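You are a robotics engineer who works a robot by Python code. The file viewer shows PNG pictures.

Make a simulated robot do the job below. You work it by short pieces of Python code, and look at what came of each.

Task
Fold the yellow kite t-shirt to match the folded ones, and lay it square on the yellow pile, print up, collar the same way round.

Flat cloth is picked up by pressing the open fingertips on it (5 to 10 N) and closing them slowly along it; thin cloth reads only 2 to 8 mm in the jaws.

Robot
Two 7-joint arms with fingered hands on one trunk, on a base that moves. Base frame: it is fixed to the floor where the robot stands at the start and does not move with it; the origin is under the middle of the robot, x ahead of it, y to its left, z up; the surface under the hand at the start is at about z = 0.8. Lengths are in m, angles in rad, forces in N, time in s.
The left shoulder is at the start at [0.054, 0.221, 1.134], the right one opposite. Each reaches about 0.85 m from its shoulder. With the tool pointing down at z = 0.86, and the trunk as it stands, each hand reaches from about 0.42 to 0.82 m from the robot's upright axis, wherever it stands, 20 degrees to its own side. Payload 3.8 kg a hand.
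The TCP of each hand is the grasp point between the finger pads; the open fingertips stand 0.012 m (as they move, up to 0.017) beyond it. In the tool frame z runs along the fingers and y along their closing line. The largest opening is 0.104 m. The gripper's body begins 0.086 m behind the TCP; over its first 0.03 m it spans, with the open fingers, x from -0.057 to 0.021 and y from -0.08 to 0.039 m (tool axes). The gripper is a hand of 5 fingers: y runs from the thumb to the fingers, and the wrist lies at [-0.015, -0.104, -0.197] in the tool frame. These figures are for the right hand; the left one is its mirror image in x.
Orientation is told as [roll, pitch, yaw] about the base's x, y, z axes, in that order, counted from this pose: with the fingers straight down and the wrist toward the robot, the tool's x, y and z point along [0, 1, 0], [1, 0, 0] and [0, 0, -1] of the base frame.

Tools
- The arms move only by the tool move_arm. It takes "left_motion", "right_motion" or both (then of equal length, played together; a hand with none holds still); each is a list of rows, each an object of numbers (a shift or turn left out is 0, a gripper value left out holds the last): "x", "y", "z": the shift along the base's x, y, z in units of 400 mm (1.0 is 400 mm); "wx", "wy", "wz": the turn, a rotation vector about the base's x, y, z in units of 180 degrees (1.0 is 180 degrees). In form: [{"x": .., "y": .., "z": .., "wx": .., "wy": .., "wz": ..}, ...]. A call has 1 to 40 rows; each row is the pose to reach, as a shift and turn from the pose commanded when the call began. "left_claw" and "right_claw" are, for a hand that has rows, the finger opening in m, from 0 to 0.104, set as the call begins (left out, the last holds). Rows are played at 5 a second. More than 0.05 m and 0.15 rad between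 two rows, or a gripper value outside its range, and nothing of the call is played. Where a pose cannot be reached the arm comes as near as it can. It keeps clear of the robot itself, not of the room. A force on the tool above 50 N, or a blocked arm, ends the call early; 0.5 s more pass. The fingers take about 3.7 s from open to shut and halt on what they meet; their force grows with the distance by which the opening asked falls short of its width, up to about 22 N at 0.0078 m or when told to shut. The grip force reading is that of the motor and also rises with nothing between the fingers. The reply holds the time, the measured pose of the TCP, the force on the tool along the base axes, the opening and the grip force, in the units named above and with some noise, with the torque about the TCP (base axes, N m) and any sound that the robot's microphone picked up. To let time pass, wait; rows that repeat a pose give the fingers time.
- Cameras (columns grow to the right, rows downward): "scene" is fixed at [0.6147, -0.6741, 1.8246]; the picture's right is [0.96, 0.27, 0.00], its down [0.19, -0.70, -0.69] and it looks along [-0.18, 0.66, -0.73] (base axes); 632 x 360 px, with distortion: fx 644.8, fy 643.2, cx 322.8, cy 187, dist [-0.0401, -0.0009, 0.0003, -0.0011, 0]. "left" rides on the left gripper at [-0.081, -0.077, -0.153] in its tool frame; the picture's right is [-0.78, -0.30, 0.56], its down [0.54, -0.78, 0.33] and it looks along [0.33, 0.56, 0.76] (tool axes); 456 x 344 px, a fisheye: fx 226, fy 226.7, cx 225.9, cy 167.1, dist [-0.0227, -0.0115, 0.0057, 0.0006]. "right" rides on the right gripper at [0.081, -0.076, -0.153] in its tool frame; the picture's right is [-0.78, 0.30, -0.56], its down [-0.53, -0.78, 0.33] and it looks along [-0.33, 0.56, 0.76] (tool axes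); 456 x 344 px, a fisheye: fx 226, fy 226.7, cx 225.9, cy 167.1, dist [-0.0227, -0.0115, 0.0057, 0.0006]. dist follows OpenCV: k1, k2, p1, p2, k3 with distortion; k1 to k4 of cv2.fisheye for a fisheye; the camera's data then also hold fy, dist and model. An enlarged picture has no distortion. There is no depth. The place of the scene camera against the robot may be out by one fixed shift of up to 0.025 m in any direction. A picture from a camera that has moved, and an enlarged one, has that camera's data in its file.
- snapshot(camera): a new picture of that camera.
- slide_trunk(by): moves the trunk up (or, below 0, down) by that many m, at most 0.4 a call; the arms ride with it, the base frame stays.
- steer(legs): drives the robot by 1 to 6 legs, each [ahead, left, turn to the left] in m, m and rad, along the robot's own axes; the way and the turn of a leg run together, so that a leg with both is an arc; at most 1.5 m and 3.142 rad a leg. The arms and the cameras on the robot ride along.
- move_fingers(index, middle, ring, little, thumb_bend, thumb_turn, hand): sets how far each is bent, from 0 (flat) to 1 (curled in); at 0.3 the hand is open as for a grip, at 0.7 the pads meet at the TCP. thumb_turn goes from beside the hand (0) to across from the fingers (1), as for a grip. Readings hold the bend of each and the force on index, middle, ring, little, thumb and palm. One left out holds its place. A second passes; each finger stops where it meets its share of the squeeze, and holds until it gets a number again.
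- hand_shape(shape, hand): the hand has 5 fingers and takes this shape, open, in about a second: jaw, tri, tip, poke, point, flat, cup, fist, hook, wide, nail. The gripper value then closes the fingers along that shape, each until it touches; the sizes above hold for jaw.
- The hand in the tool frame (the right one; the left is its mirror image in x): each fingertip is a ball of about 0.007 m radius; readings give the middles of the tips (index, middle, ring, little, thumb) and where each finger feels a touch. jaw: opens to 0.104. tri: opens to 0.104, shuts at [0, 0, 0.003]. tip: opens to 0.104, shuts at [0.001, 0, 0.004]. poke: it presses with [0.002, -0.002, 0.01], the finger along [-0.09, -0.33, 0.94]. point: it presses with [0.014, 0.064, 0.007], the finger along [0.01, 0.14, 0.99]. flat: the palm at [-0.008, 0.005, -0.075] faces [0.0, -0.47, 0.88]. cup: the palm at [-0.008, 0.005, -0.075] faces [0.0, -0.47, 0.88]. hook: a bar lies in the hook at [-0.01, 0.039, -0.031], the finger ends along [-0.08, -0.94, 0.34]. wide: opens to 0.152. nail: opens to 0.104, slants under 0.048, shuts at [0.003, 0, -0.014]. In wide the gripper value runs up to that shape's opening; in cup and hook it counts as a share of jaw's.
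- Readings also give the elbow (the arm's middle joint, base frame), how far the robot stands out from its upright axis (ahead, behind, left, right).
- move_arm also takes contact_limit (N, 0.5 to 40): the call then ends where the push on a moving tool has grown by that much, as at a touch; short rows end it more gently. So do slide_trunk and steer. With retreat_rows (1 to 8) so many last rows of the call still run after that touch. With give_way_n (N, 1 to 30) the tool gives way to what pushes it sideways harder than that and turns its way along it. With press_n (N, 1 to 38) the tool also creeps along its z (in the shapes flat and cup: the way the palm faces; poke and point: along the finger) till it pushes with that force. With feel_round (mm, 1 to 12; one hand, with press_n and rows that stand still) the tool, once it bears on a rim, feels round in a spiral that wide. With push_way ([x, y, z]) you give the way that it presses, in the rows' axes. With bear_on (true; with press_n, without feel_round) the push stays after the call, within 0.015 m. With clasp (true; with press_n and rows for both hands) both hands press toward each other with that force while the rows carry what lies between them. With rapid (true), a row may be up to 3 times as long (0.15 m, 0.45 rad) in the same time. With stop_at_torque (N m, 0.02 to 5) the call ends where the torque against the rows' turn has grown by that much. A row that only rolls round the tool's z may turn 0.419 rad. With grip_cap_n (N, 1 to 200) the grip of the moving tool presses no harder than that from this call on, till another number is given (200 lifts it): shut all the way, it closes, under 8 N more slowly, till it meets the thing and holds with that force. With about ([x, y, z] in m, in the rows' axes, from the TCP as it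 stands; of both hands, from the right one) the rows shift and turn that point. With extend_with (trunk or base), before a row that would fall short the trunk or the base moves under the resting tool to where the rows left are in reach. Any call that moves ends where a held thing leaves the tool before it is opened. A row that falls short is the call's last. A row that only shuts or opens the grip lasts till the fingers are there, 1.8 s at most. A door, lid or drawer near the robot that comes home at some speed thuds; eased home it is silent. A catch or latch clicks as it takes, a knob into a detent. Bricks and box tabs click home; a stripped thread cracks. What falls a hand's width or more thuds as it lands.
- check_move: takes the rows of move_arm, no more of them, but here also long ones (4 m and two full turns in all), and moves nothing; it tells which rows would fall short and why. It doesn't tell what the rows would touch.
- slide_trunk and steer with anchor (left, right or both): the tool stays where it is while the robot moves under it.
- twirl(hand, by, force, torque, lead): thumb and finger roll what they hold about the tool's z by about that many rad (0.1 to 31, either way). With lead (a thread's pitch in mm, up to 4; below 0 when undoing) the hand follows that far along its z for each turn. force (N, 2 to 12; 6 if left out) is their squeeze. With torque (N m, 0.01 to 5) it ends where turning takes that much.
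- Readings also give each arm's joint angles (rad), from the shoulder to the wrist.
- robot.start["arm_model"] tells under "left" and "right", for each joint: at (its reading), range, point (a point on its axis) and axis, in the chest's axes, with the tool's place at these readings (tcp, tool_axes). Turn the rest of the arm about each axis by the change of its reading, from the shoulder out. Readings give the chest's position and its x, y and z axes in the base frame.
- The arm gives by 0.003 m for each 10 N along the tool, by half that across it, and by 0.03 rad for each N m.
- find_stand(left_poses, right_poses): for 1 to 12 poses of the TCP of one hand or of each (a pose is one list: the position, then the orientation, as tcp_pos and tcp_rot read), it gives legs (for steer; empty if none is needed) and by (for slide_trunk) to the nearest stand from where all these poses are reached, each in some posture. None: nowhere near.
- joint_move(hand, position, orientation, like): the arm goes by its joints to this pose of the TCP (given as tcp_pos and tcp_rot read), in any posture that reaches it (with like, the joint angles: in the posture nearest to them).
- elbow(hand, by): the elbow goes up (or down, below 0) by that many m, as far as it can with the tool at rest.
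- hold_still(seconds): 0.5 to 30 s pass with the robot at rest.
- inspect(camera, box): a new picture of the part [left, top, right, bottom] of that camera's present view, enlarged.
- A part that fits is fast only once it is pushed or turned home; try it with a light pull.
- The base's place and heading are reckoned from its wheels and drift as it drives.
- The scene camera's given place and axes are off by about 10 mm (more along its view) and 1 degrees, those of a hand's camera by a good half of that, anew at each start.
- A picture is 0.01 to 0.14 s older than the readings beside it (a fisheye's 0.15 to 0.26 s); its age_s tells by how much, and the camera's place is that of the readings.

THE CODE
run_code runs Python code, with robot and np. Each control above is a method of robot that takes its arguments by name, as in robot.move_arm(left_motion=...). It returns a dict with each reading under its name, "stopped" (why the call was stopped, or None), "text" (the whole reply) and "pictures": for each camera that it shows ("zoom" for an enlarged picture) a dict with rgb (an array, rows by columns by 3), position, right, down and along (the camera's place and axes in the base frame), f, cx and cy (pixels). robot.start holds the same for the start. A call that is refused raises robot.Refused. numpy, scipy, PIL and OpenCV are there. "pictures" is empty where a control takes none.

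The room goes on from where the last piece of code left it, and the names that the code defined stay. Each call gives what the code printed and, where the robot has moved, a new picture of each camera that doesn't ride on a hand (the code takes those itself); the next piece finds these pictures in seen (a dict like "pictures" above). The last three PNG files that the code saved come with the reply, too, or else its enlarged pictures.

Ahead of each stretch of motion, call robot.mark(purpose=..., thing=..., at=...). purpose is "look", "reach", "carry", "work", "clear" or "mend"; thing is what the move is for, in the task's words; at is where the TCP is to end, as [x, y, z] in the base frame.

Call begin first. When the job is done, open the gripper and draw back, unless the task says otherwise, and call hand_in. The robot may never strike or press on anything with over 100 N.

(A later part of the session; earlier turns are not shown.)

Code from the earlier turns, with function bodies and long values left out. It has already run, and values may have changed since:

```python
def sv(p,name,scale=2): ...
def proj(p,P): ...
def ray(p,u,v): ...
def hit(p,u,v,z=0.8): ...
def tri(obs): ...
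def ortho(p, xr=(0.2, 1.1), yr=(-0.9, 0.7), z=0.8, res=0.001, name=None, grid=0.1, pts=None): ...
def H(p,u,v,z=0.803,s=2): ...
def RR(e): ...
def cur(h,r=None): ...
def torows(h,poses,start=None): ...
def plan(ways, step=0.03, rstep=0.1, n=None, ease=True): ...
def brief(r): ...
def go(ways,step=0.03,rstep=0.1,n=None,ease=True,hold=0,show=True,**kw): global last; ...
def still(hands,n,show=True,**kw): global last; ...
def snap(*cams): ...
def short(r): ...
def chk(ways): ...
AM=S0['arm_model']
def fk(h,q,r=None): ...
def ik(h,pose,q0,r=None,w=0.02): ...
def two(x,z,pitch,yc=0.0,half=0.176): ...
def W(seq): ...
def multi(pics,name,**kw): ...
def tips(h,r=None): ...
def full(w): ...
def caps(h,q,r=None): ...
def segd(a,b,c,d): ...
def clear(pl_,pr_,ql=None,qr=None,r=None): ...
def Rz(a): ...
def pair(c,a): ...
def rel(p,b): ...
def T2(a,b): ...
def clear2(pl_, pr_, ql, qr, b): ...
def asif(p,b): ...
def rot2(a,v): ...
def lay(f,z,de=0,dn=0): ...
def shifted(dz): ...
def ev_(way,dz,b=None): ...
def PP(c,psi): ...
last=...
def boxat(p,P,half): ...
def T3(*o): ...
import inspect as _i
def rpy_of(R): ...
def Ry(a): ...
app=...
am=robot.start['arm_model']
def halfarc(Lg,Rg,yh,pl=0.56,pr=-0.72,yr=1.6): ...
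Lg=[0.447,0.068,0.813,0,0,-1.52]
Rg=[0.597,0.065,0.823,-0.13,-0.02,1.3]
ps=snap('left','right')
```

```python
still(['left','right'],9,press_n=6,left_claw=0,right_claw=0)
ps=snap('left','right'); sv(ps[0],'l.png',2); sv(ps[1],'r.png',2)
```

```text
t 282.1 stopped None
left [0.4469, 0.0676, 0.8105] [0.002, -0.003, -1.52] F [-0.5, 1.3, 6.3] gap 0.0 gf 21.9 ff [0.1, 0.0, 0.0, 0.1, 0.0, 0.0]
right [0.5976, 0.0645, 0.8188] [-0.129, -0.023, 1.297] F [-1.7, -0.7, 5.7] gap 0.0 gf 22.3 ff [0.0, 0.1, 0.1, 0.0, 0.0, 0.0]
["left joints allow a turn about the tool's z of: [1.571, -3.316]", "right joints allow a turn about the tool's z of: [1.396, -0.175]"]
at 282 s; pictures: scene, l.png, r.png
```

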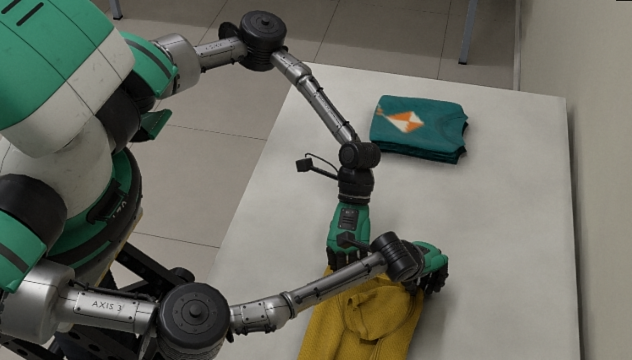

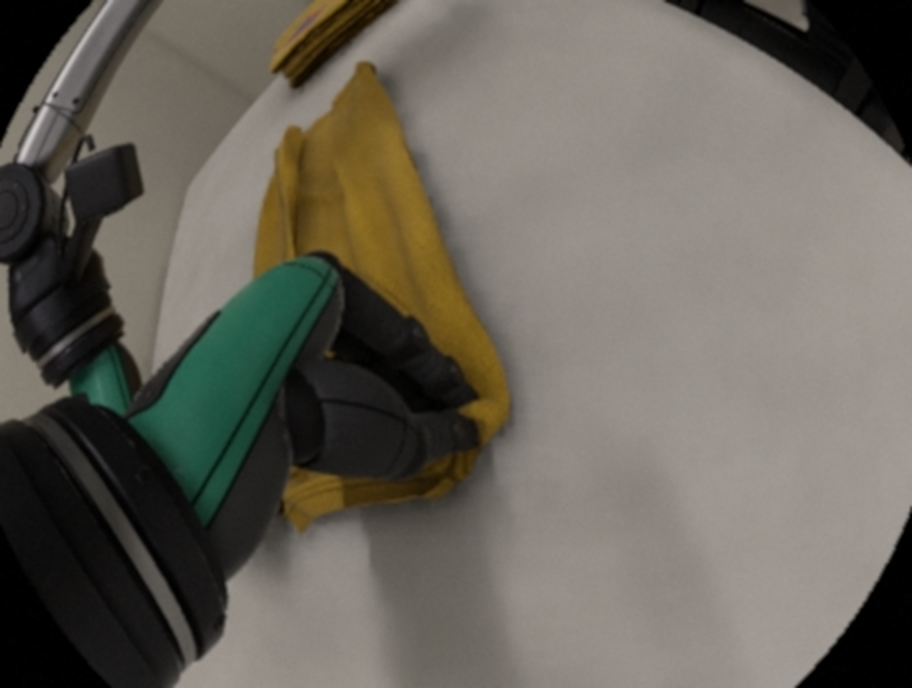

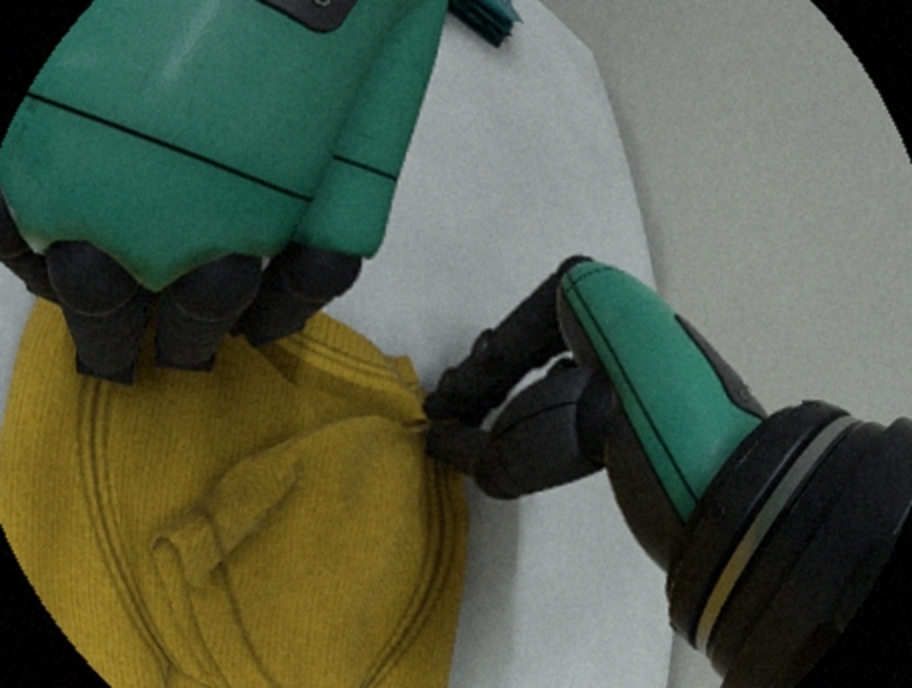

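```python
print('hem near corner before/after',np.round(hit(ps[0],358/2,64/2,0.82),3),np.round(hit(ps[0],366/2,63/2,0.82),3))
robot.mark(purpose='work',thing='yellow kite t-shirt',at=[0.447,-0.295,0.84])
seq=halfarc(Lg,Rg,-0.318,0.5,-0.6,1.5)
c=chk(W(seq)); print(c['text'][:80])
if 'every row' in c['text']:
    go(W(seq[:-1]),step=0.02,hold=0)
    print(last['right_joint angles'])
    ps=snap('left','right'); sv(ps[0],'l.png',2); sv(ps[1],'r.png',2)
```

```text
hem near corner before/after [ 0.439 -0.289  0.82 ] [ 0.431 -0.275  0.82 ]
every row is in reach
every row is in reach
left fingertips at the last pose, as now bent (base frame)
t 287.4 stopped None
left [0.4476, -0.2432, 0.8918] [-0.005, 0.496, -1.522] F [-1.4, 0.9, 0.7] gap 0.0 gf 21.6 ff [0.1, 0.0, 0.0, 0.0, 0.1, 0.0]
right [0.5976, -0.235, 0.8998] [-0.005, -0.59, 1.501] F [-0.3, 1.0, -0.6] gap 0.0 gf 22.2 ff [0.1, 0.0, 0.0, 0.0, 0.1, 0.0]
["left joints allow a turn about the tool's z of: [0.524, -1.745]", "right joints allow a turn about the tool's z of: [1.047, -0.524]"]
[1.173, 0.62, -0.901, 0.981, 2.251, -1.311, -1.478]
at 288 s; pictures: scene, l.png, r.png
```

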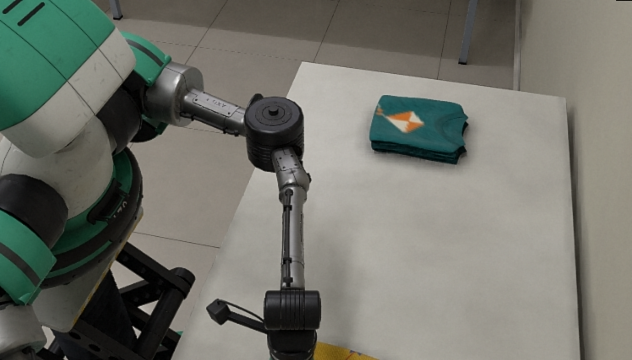

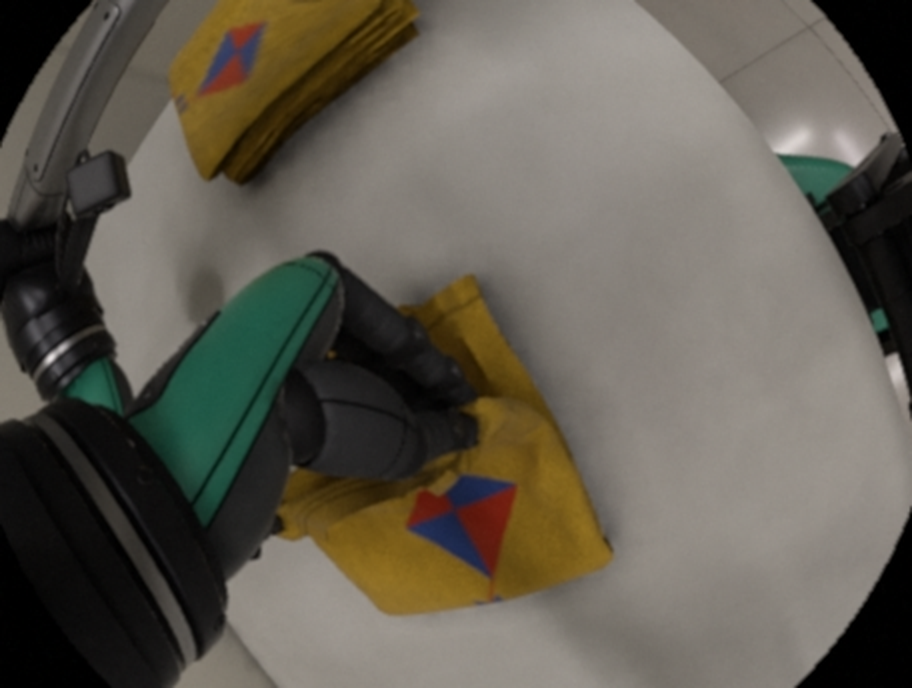

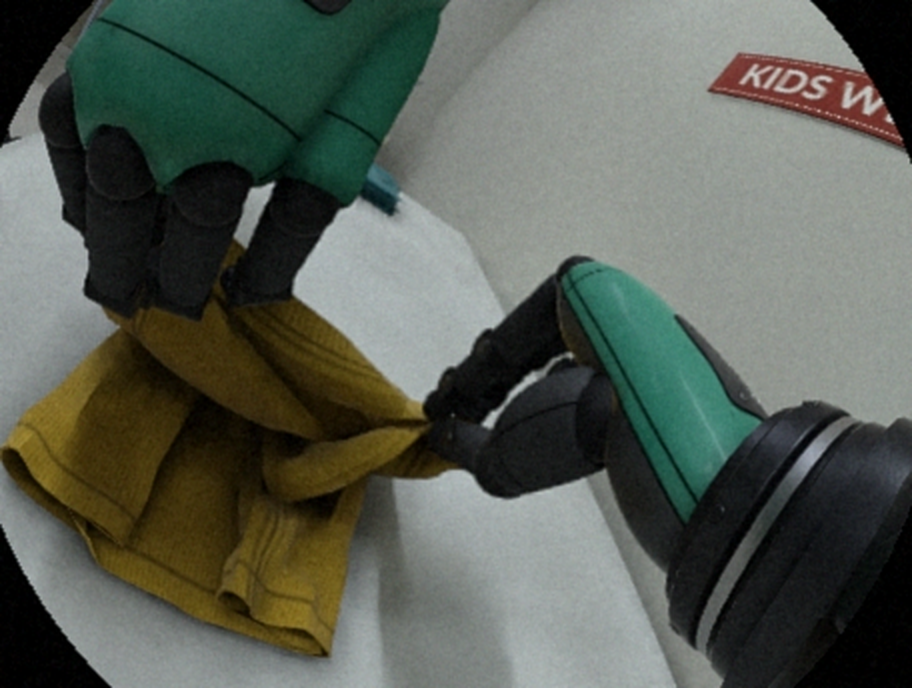

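```python
print('near hem',T3((ps[0],472,276),(ps[1],3,455)), np.round(hit(ps[0],236,138,0.812),3))
print('far hem',np.round(hit(ps[1],164,328,0.809),3),np.round(hit(ps[1],164,314,0.818),3))
print('fold near',np.round(hit(ps[0],306,280,0.815),3),'fold far',np.round(hit(ps[0],193,306,0.815),3))
za=robot.inspect(camera='right',box=[0,130,230,344])['pictures']['zoom']; sv(za,'za.png',2)
ortho(ps[1],xr=(0.38,0.68),yr=(-0.38,-0.1),z=0.812,res=0.0004,name='o2.png',grid=0.02)
ortho(ps[0],xr=(0.30,0.68),yr=(-0.70,-0.05),z=0.81,res=0.0007,name='o1.png',grid=0.05)
```

```text
near hem (array([ 0.4336, -0.3008,  0.8142]), array([0.0065, 0.0065])) [ 0.429 -0.306  0.812]
far hem [ 0.592 -0.312  0.809] [ 0.588 -0.302  0.818]
fold near [ 0.437 -0.112  0.815] fold far [ 0.617 -0.123  0.815]
at 291 s; pictures: za.png, o2.png, o1.png
```

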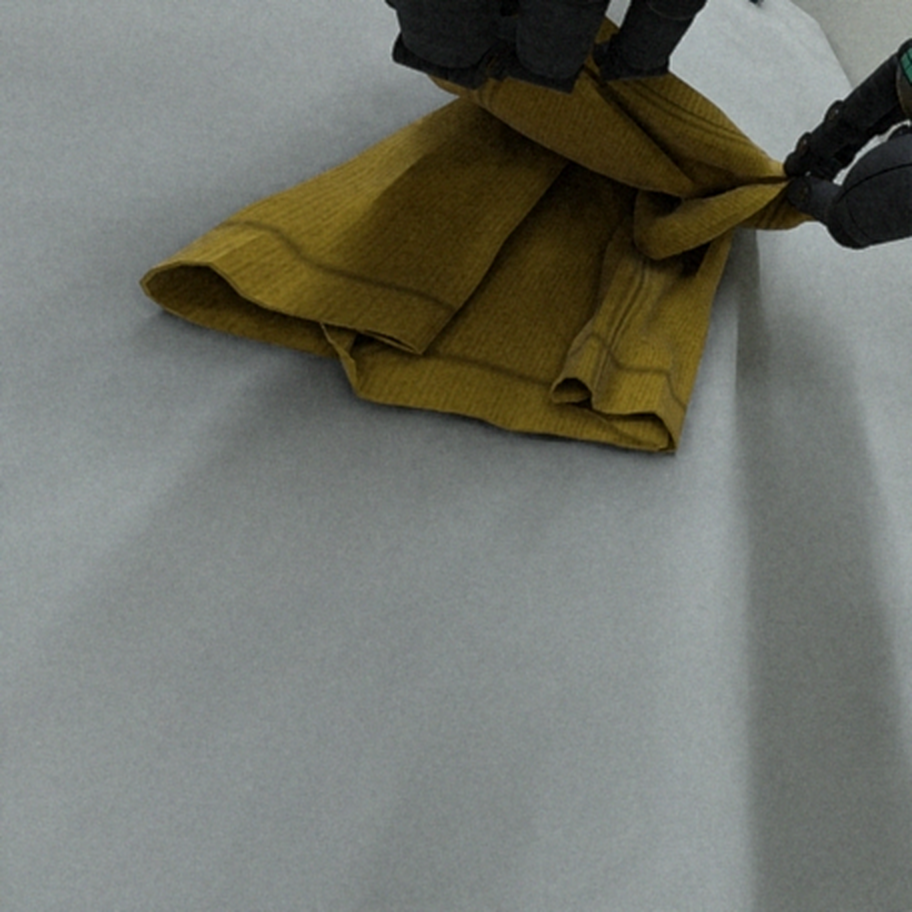

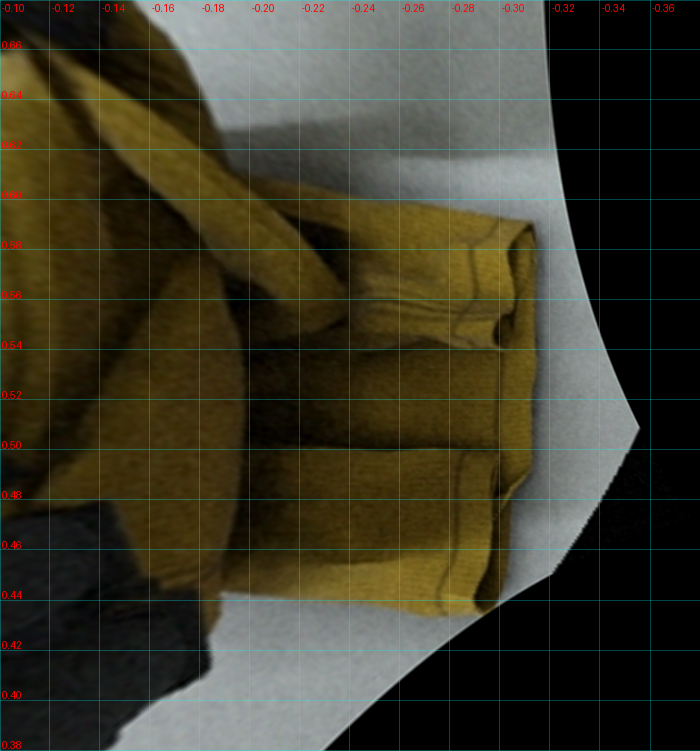

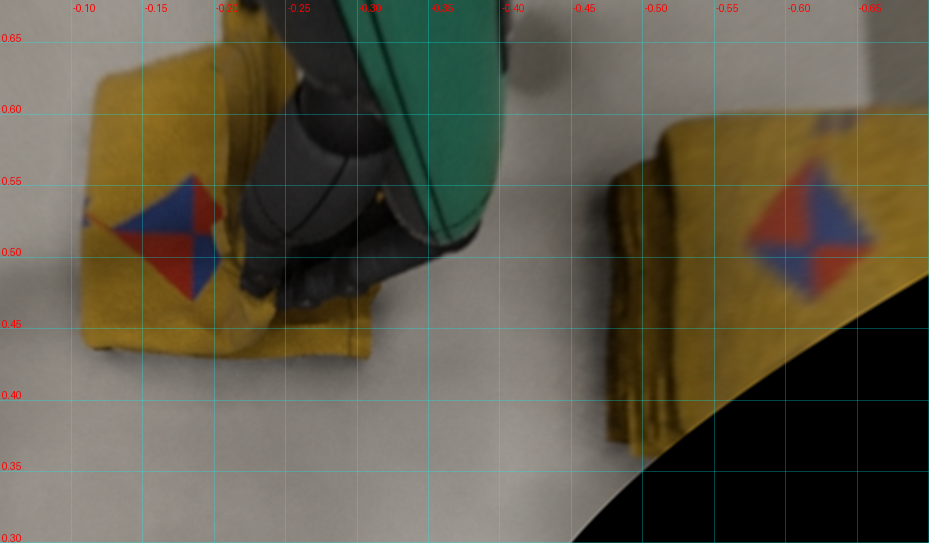

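```python
ways=W([([0.441,-0.272,0.862,0,0.5,-1.52],[0.591,-0.268,0.871,0,-0.6,1.5]),([0.439,-0.285,0.840,0,0.5,-1.52],[0.589,-0.283,0.849,0,-0.6,1.5])])
c=chk(ways); print(c['text'][:80])
if 'every row' in c['text']:
    go(ways,step=0.014,hold=1)
    ps=snap('left','right'); sv(ps[0],'l.png',2); sv(ps[1],'r.png',2)
    ortho(ps[0],xr=(0.38,0.68),yr=(-0.38,-0.05),z=0.815,res=0.0005,name='o1.png',grid=0.02)
```

```text
every row is in reach
every row is in reach
left fingertips at the last pose, as now bent (base frame)
t 293.6 stopped None
left [0.4391, -0.2844, 0.8397] [0.005, 0.498, -1.52] F [-1.2, 1.1, 0.6] gap 0.0 gf 22.1 ff [0.0, 0.0, 0.0, 0.1, 0.0, 0.0]
right [0.5889, -0.2831, 0.8491] [-0.002, -0.597, 1.499] F [-0.5, 1.0, -0.3] gap 0.0 gf 22.0 ff [0.0, 0.0, 0.0, 0.0, 0.0, 0.0]
["left joints allow a turn about the tool's z of: [0.349, -1.222]", "right joints allow a turn about the tool's z of: [1.047, -0.349]"]
at 294 s; pictures: scene, l.png, r.png, o1.png
```

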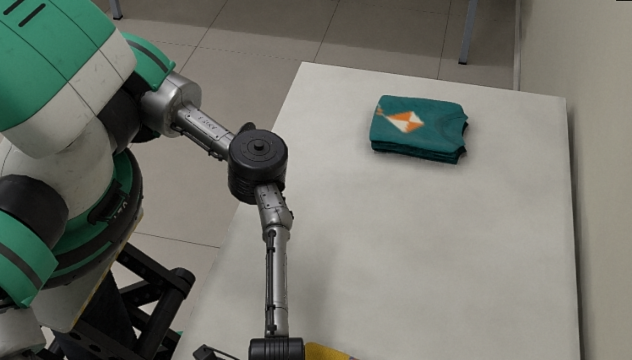

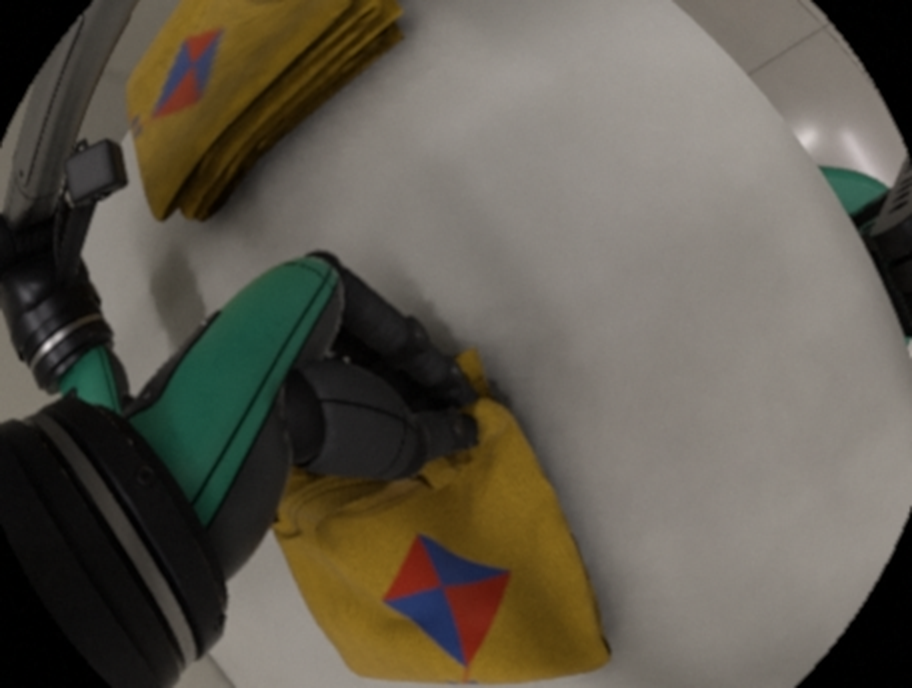

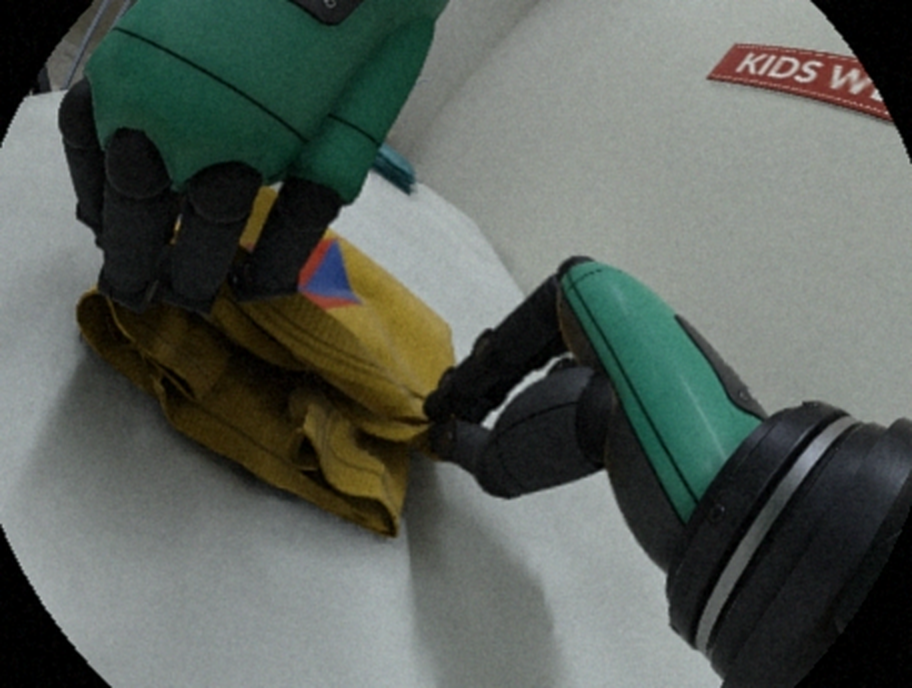

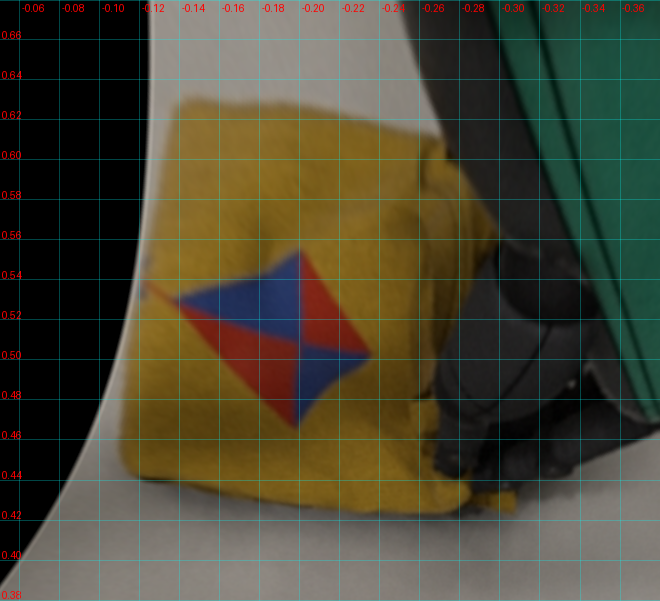

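```python
robot.mark(purpose='clear',thing='yellow kite t-shirt',at=[0.435,-0.35,0.88])
w1=W([([0.438,-0.295,0.838,0,0.46,-1.52],[0.588,-0.293,0.847,0,-0.56,1.46])])
w2=W([([0.436,-0.32,0.836,0,0.34,-1.48],[0.586,-0.318,0.845,0,-0.48,1.38]),([0.434,-0.348,0.836,0,0.2,-1.42],[0.584,-0.348,0.845,0,-0.38,1.3]),([0.434,-0.35,0.885,0,0.05,-1.2],[0.584,-0.36,0.895,0,-0.2,1.1])])
c=chk({h:list(w1[h])+list(w2[h]) for h in w1}); print(c['text'][:300])
for i in range(3): clear(w2['left'][i],w2['right'][i])
```

```text
every row is in reach
every row is in reach
left fingertips at the last pose, as now bent (base frame): [[0.431, -0.357, 0.88], [0.445, -0.35, 0.881], [0.459, -0.34, 0.885], [0.475, -0.337, 0.898], [0.432, -0.343, 0.882]]
right fingertips at the last pose, as now bent (base frame): [[0.58, -0.355, 0.891], [0.596, -0.361,
  err 0.0 0.0 qL [ 1.54 -0.25 -1.58  1.    1.47 -1.21 -0.23] qR [ 1.07  0.76 -0.88  1.02  2.21 -1.27 -1.51] [(0.041, 'palm2', 'cam'), (0.047, 'palm1', 'cam'), (0.054, 'palm2', 'palm1')]
  err 0.0 0.0 qL [ 1.5  -0.23 -1.56  1.05  1.41 -1.08 -0.15] qR [ 1.07  0.85 -0.9   1.1   2.14 -1.21 -1.41] [(0.041, 'palm2', 'cam'), (0.043, 'palm1', 'cam'), (0.053, 'palm2', 'palm1')]
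  err 0.0 0.0 qL [ 1.52 -0.09 -1.49  1.33  1.22 -1.03  0.25] qR [ 1.15  0.99 -0.93  1.37  1.91 -1.1  -0.97] [(0.037, 'palm1', 'cam'), (0.043, 'palm2', 'cam'), (0.051, 'f4', 'thumb')]
at 294 s; pictures: scene
```

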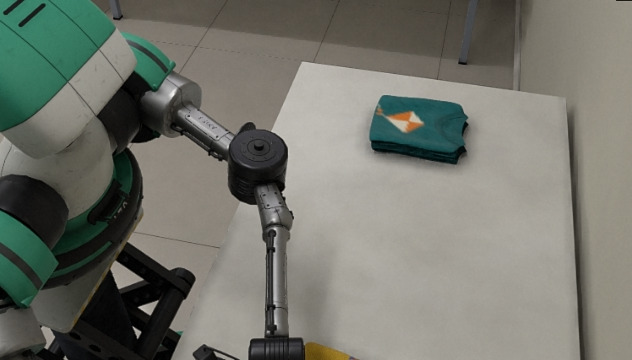

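```python
go(w1,n=5,left_claw=0.016,right_claw=0.016,show=False)
go(w2,step=0.016,rstep=0.1,hold=1)
ps=snap('left','right'); sv(ps[0],'l.png',2); sv(ps[1],'r.png',2)
multi(ps,'m.png',xr=(0.38,0.68),yr=(-0.38,-0.06),z=0.82,res=0.0006,grid=0.05)
```

```text
t 298.1 stopped None
left [0.4343, -0.3504, 0.8851] [0.0, 0.047, -1.197] F [-0.8, 0.8, 0.3] gap 0.0141 gf 0.0 ff [0.0, 0.1, 0.0, 0.0, 0.0, 0.1]
right [0.5845, -0.3601, 0.8944] [0.005, -0.204, 1.098] F [0.0, 0.6, -0.3] gap 0.0173 gf 0.1 ff [0.0, 0.0, 0.0, 0.0, 0.0, 0.0]
["left joints allow a turn about the tool's z of: [0.873, -1.222]", "right joints allow a turn about the tool's z of: [4.014, -1.222]"]
at 298 s; pictures: scene, l.png, r.png, m.png
```

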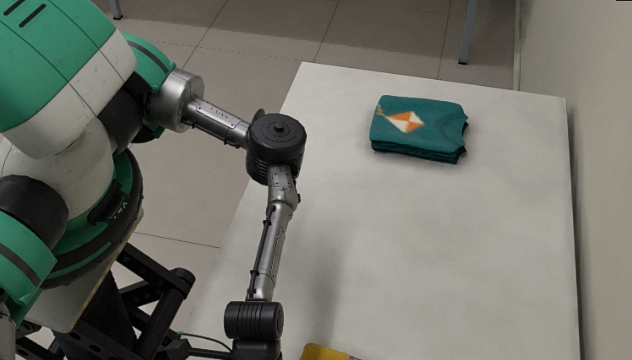

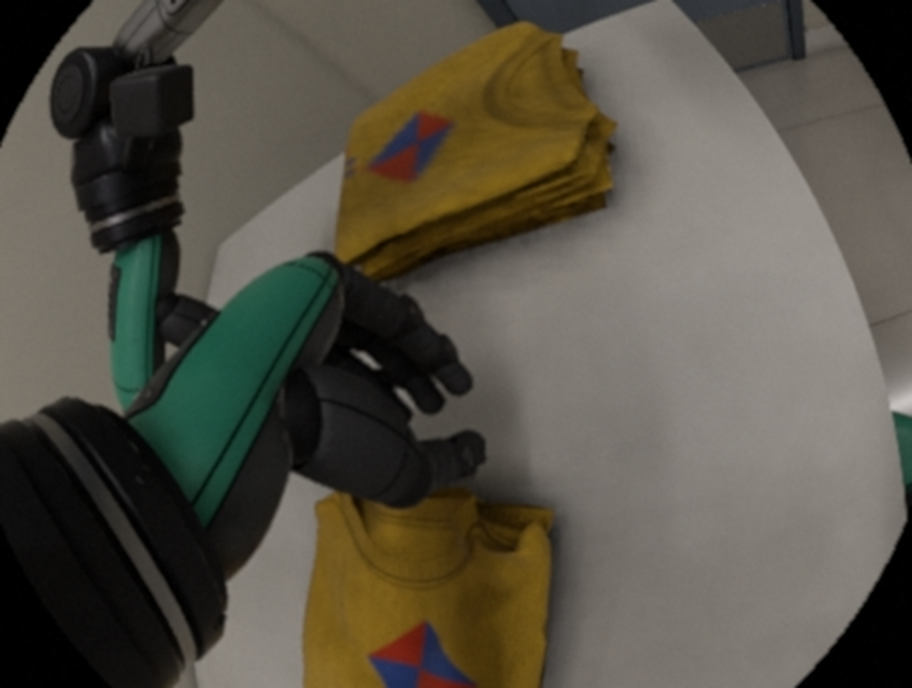

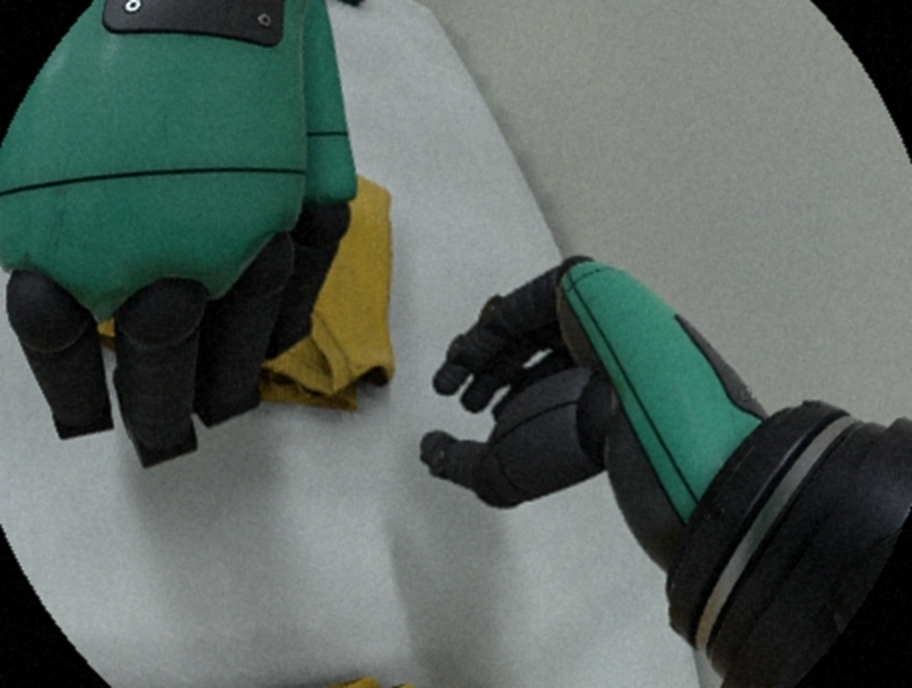

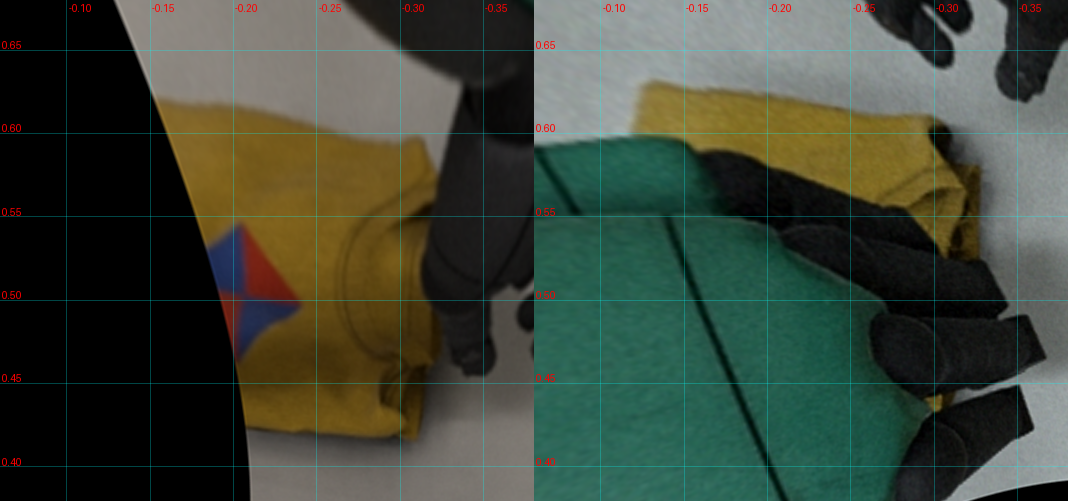

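```python
seq=[([0.435,-0.22,0.925,0,0.0,-0.95],[0.575,-0.335,0.905,0,-0.12,1.15]),
     ([0.45,-0.04,0.935,0,0,-0.65],[0.545,-0.27,0.90,0,-0.05,1.2]),
     ([0.47,0.09,0.92,0,0,-0.45],[0.518,-0.215,0.875,0,0,1.25])]
c=chk(W(seq)); print(c['text'][:80])
q=(None,None)
for L,R_ in seq: q=clear(L,R_,*q)
c=chk({'right':[seq[0][1],seq[2][1],[0.518,-0.215,0.82,0,0,1.25],[0.50,-0.255,0.82,0,0,0.55],[0.475,-0.30,0.82,0,0,-0.16]],'left':[seq[0][0]]+[seq[2][0]]*4}); print(c['text'][:80])
```

```text
every row is in reach
every row is in reach
left fingertips at the last pose, as now bent (base frame)
  err 0.0 0.0 qL [ 1.6   0.37 -1.48  1.87  1.11 -1.1   0.62] qR [ 1.25  0.97 -1.03  1.43  1.85 -1.14 -0.88] [(0.098, 'f4', 'f1'), (0.098, 'f4', 'palm1'), (0.102, 'palm2', 'palm1')]
  err 0.0 0.0 qL [ 1.59  0.94 -1.43  2.2   1.13 -1.12  0.69] qR [ 1.28  0.93 -1.09  1.61  1.73 -1.12 -0.68] [(0.165, 'f1', 'f1'), (0.167, 'f1', 'palm1'), (0.172, 'palm1', 'f1')]
  err 0.0 0.0 qL [ 1.55  1.29 -1.44  2.21  1.18 -1.    0.57] qR [ 1.27  0.85 -1.16  1.7   1.6  -1.09 -0.55] [(0.227, 'f1', 'f1'), (0.23, 'f1', 'palm1'), (0.232, 'palm1', 'f1')]
every row is in reach
every row is in reach
left fingertips at the last pose, as now bent (base frame)
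at 298 s; pictures: scene
```

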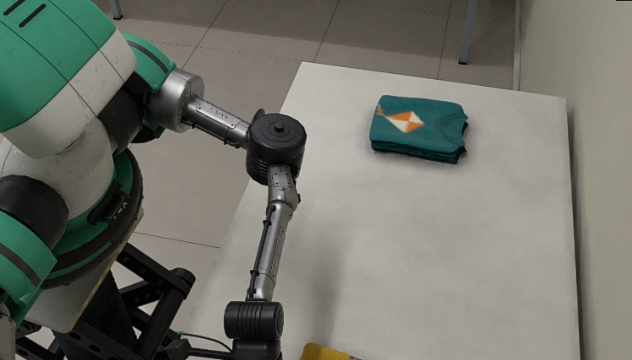

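```python
pileL=ps[0]
robot.mark(purpose='reach',thing='yellow kite t-shirt',at=[0.518,-0.215,0.825])
go(W(seq),step=0.032,rstep=0.1,hold=1,right_claw=0.104,left_claw=0.04)
ps=snap('left','right'); sv(ps[0],'l.png',2); sv(ps[1],'r.png',2)
multi(ps,'m.png',xr=(0.38,0.68),yr=(-0.38,-0.06),z=0.822,res=0.0006,grid=0.05)
```

```text
t 302.1 stopped None
left [0.4696, 0.0902, 0.9201] [-0.004, -0.002, -0.447] F [-0.2, 0.5, 0.1] gap 0.0379 gf 0.1 ff [0.1, 0.0, 0.0, 0.0, 0.1, 0.0]
right [0.5175, -0.2141, 0.8749] [-0.004, -0.002, 1.248] F [0.3, 0.3, -0.5] gap 0.104 gf 0.1 ff [0.0, 0.0, 0.0, 0.0, 0.0, 0.1]
["left joints allow a turn about the tool's z of: [3.491, -2.443]", "right joints allow a turn about the tool's z of: [3.316, -2.443]"]
at 302 s; pictures: scene, l.png, r.png, m.png
```

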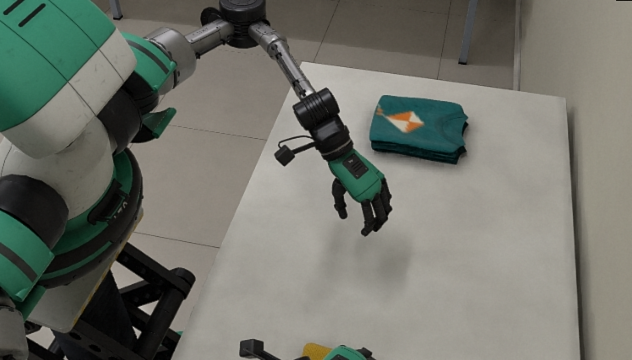

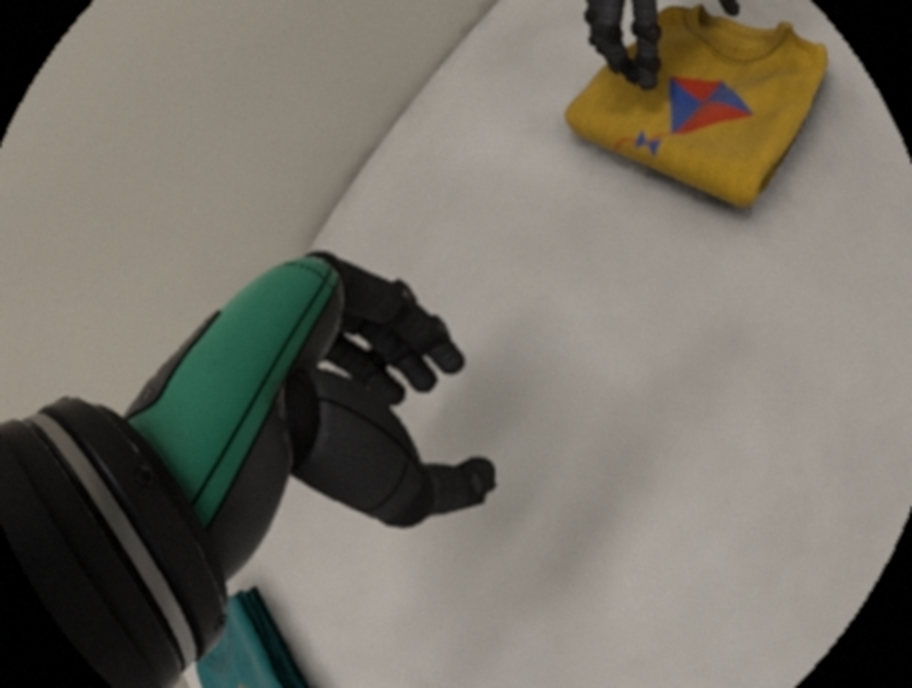

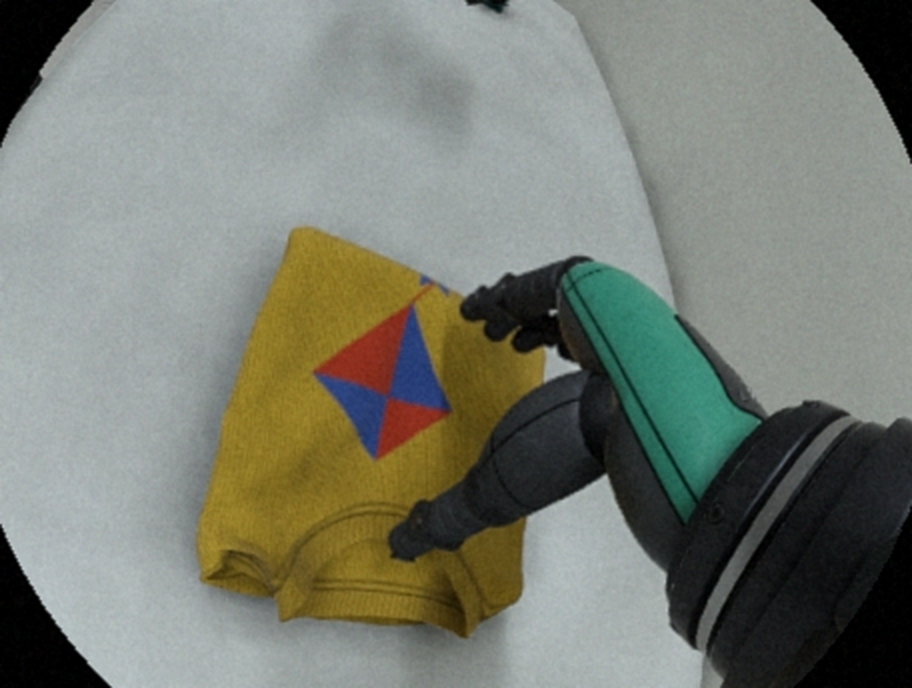

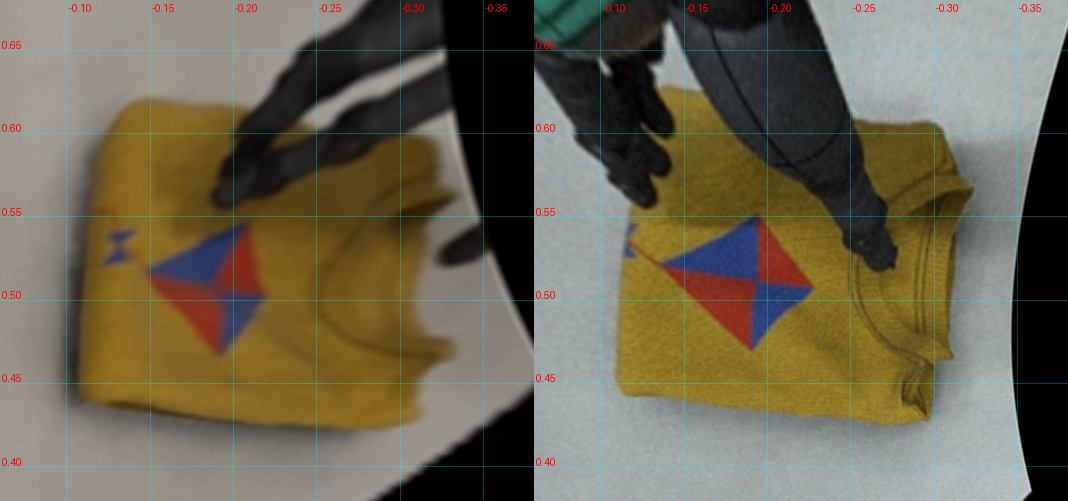

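```python
go({'right':[[0.525,-0.212,0.826,0,0,1.25]]},step=0.016,show=False)
still(['right'],6,press_n=4)
print(np.round(tips('right'),3))
ps=snap('left','right'); sv(ps[0],'l.png',2); sv(ps[1],'r.png',2)
```

```text
t 305.4 stopped None
left [0.4695, 0.0902, 0.9199] [-0.004, -0.002, -0.447] F [-0.4, 0.6, 0.2] gap 0.0379 gf 0.2 ff [0.1, 0.0, 0.1, 0.0, 0.0, 0.1]
right [0.5255, -0.2122, 0.8214] [0.002, -0.004, 1.246] F [-0.2, -0.1, 2.8] gap 0.104 gf 0.2 ff [0.0, 0.0, 0.0, 0.0, 0.0, 0.1]
["right joints allow a turn about the tool's z of: [3.316, -2.443]"]
[[ 0.538 -0.155  0.819]
 [ 0.555 -0.16   0.818]
 [ 0.571 -0.164  0.822]
 [ 0.584 -0.172  0.841]
 [ 0.507 -0.268  0.82 ]]
at 306 s; pictures: scene, l.png, r.png
```

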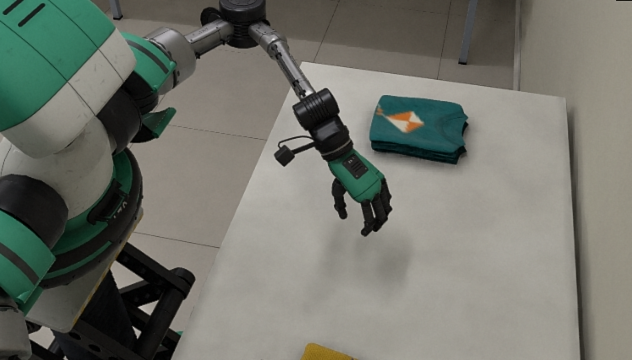

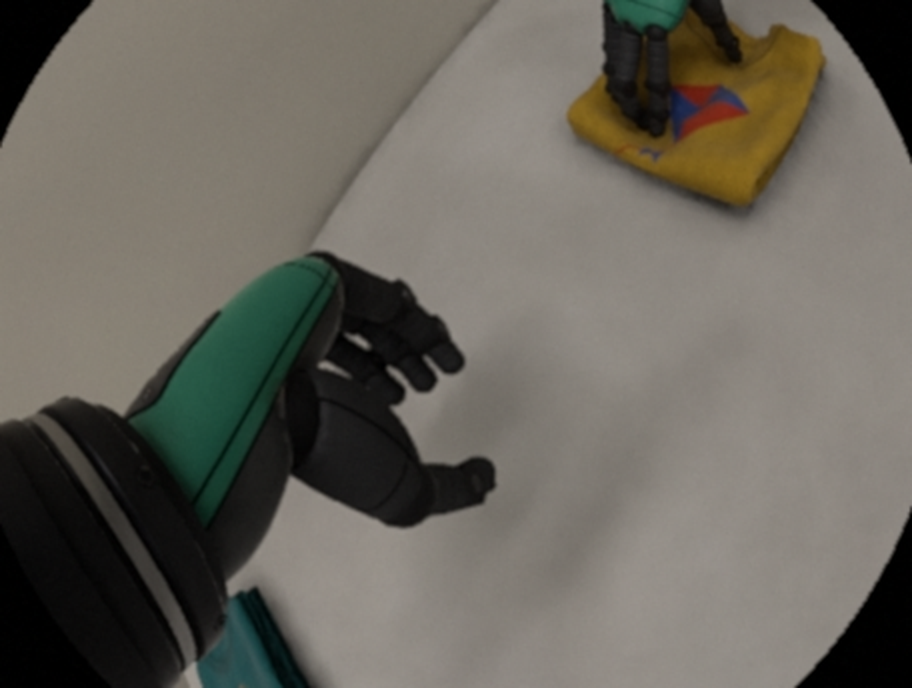

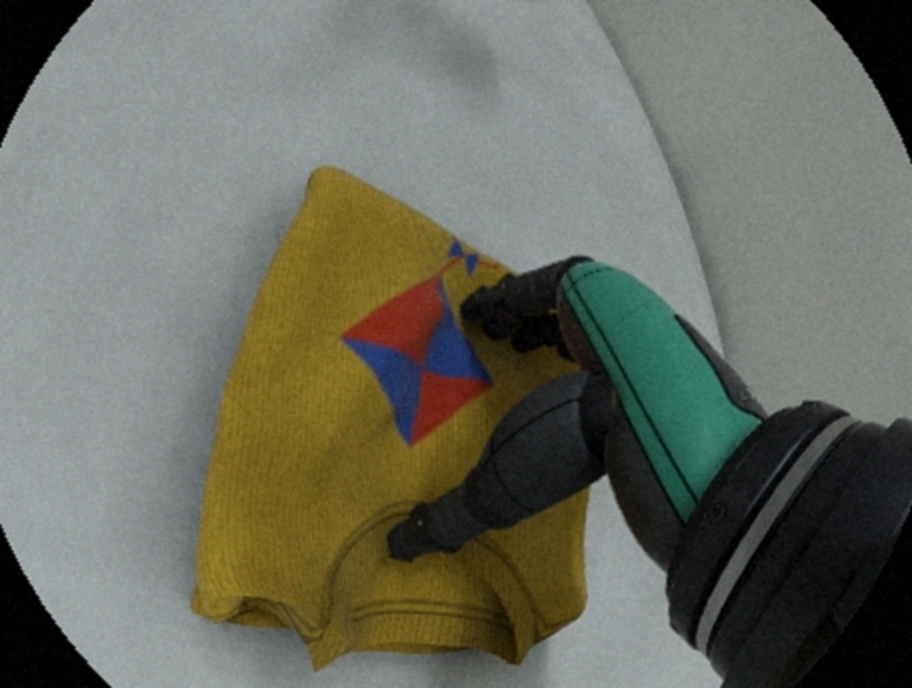

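```python
robot.mark(purpose='carry',thing='yellow kite t-shirt',at=[0.475,-0.30,0.82])
z0=cur('right')[2]
go({'right':[[0.513,-0.234,z0,0,-0.025,0.88]]},step=0.008,rstep=0.06,press_n=4.5)
print(np.round(tips('right'),3))
ps=snap('left','right'); sv(ps[0],'l.png',2); sv(ps[1],'r.png',2)
```

```text
t 308.4 stopped None
left [0.4695, 0.0903, 0.9198] [-0.004, -0.002, -0.447] F [-0.5, 0.6, 0.3] gap 0.0379 gf 0.1 ff [0.0, 0.1, 0.0, 0.1, 0.0, 0.0]
right [0.5131, -0.2338, 0.8202] [-0.002, -0.024, 0.887] F [0.5, 1.5, 4.3] gap 0.0939 gf 0.1 ff [0.0, 0.0, 0.0, 0.1, 0.0, 0.0]
["right joints allow a turn about the tool's z of: [2.967, -2.793]"]
[[ 0.545 -0.184  0.818]
 [ 0.559 -0.195  0.818]
 [ 0.573 -0.204  0.821]
 [ 0.582 -0.217  0.841]
 [ 0.477 -0.277  0.818]]
at 309 s; pictures: scene, l.png, r.png
```

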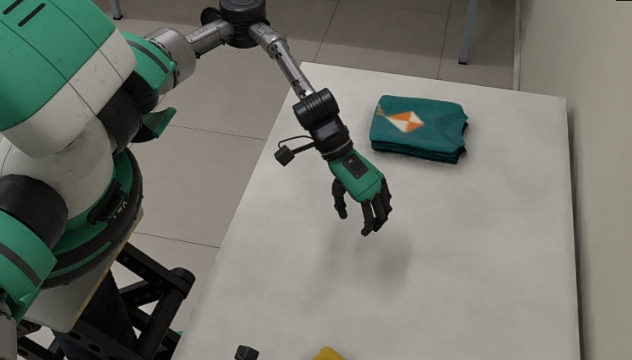

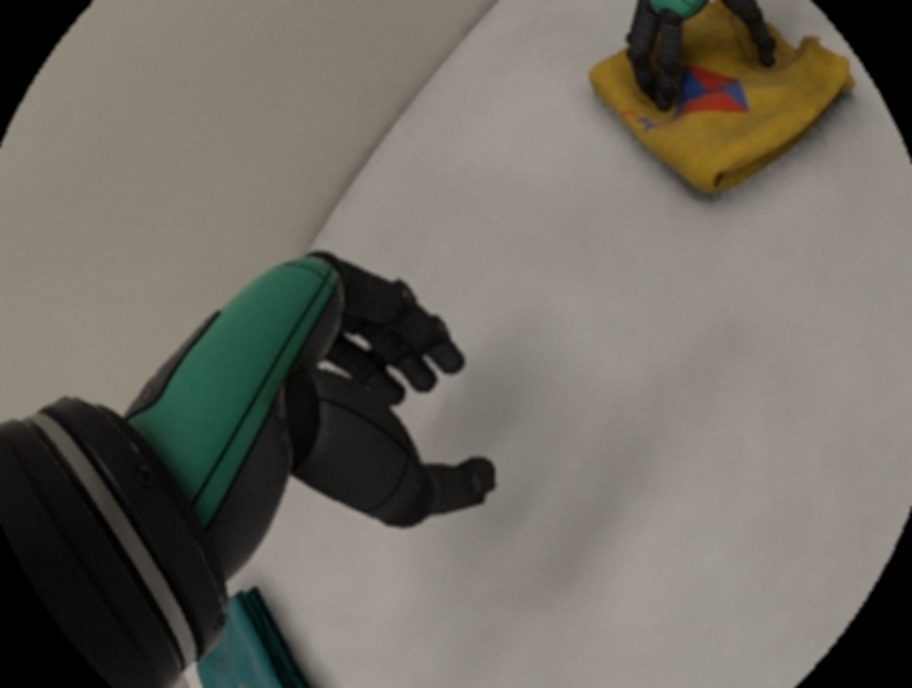

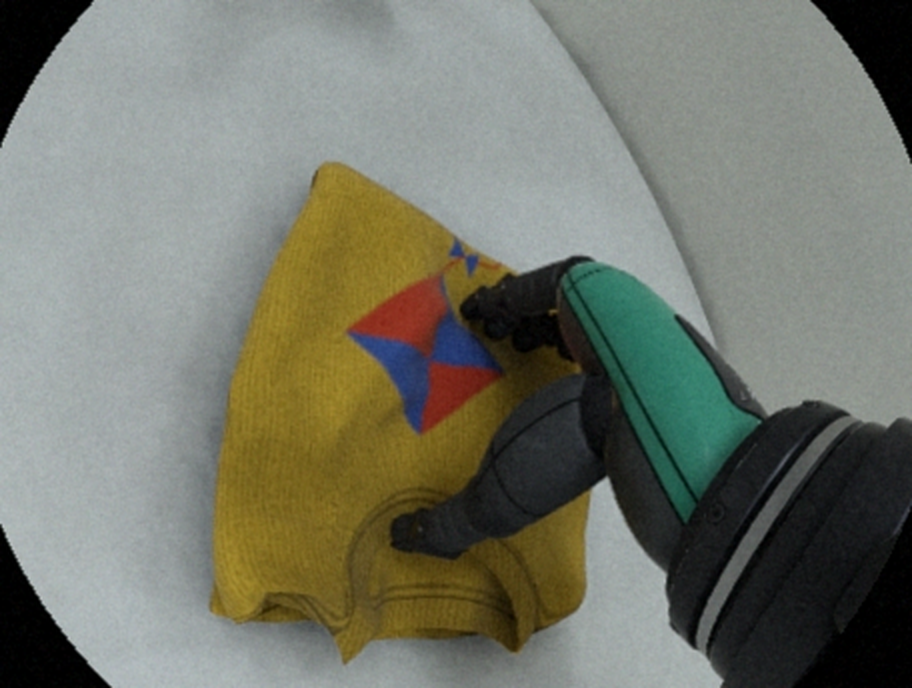

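```python
z0=cur('right')[2]
go({'right':[[0.485,-0.285,z0,0,-0.022,-0.19]]},step=0.008,rstep=0.07,press_n=3.5)
ps=snap('left','right'); sv(ps[0],'l.png',2); sv(ps[1],'r.png',2)
ortho(ps[1],xr=(0.30,0.68),yr=(-0.72,-0.12),z=0.825,res=0.0006,name='o2.png',grid=0.05)
```

```text
t 314.9 stopped None
left [0.4696, 0.0904, 0.9199] [-0.004, -0.002, -0.447] F [-0.4, 0.8, 0.3] gap 0.0379 gf 0.0 ff [0.0, 0.0, 0.0, 0.1, 0.0, 0.1]
right [0.4848, -0.285, 0.8191] [0.004, -0.023, -0.186] F [0.9, 1.1, 4.3] gap 0.0958 gf 0.1 ff [0.1, 0.0, 0.0, 0.0, 0.0, 0.0]
["right joints allow a turn about the tool's z of: [1.745, -4.014]"]
at 316 s; pictures: scene, l.png, r.png, o2.png
```

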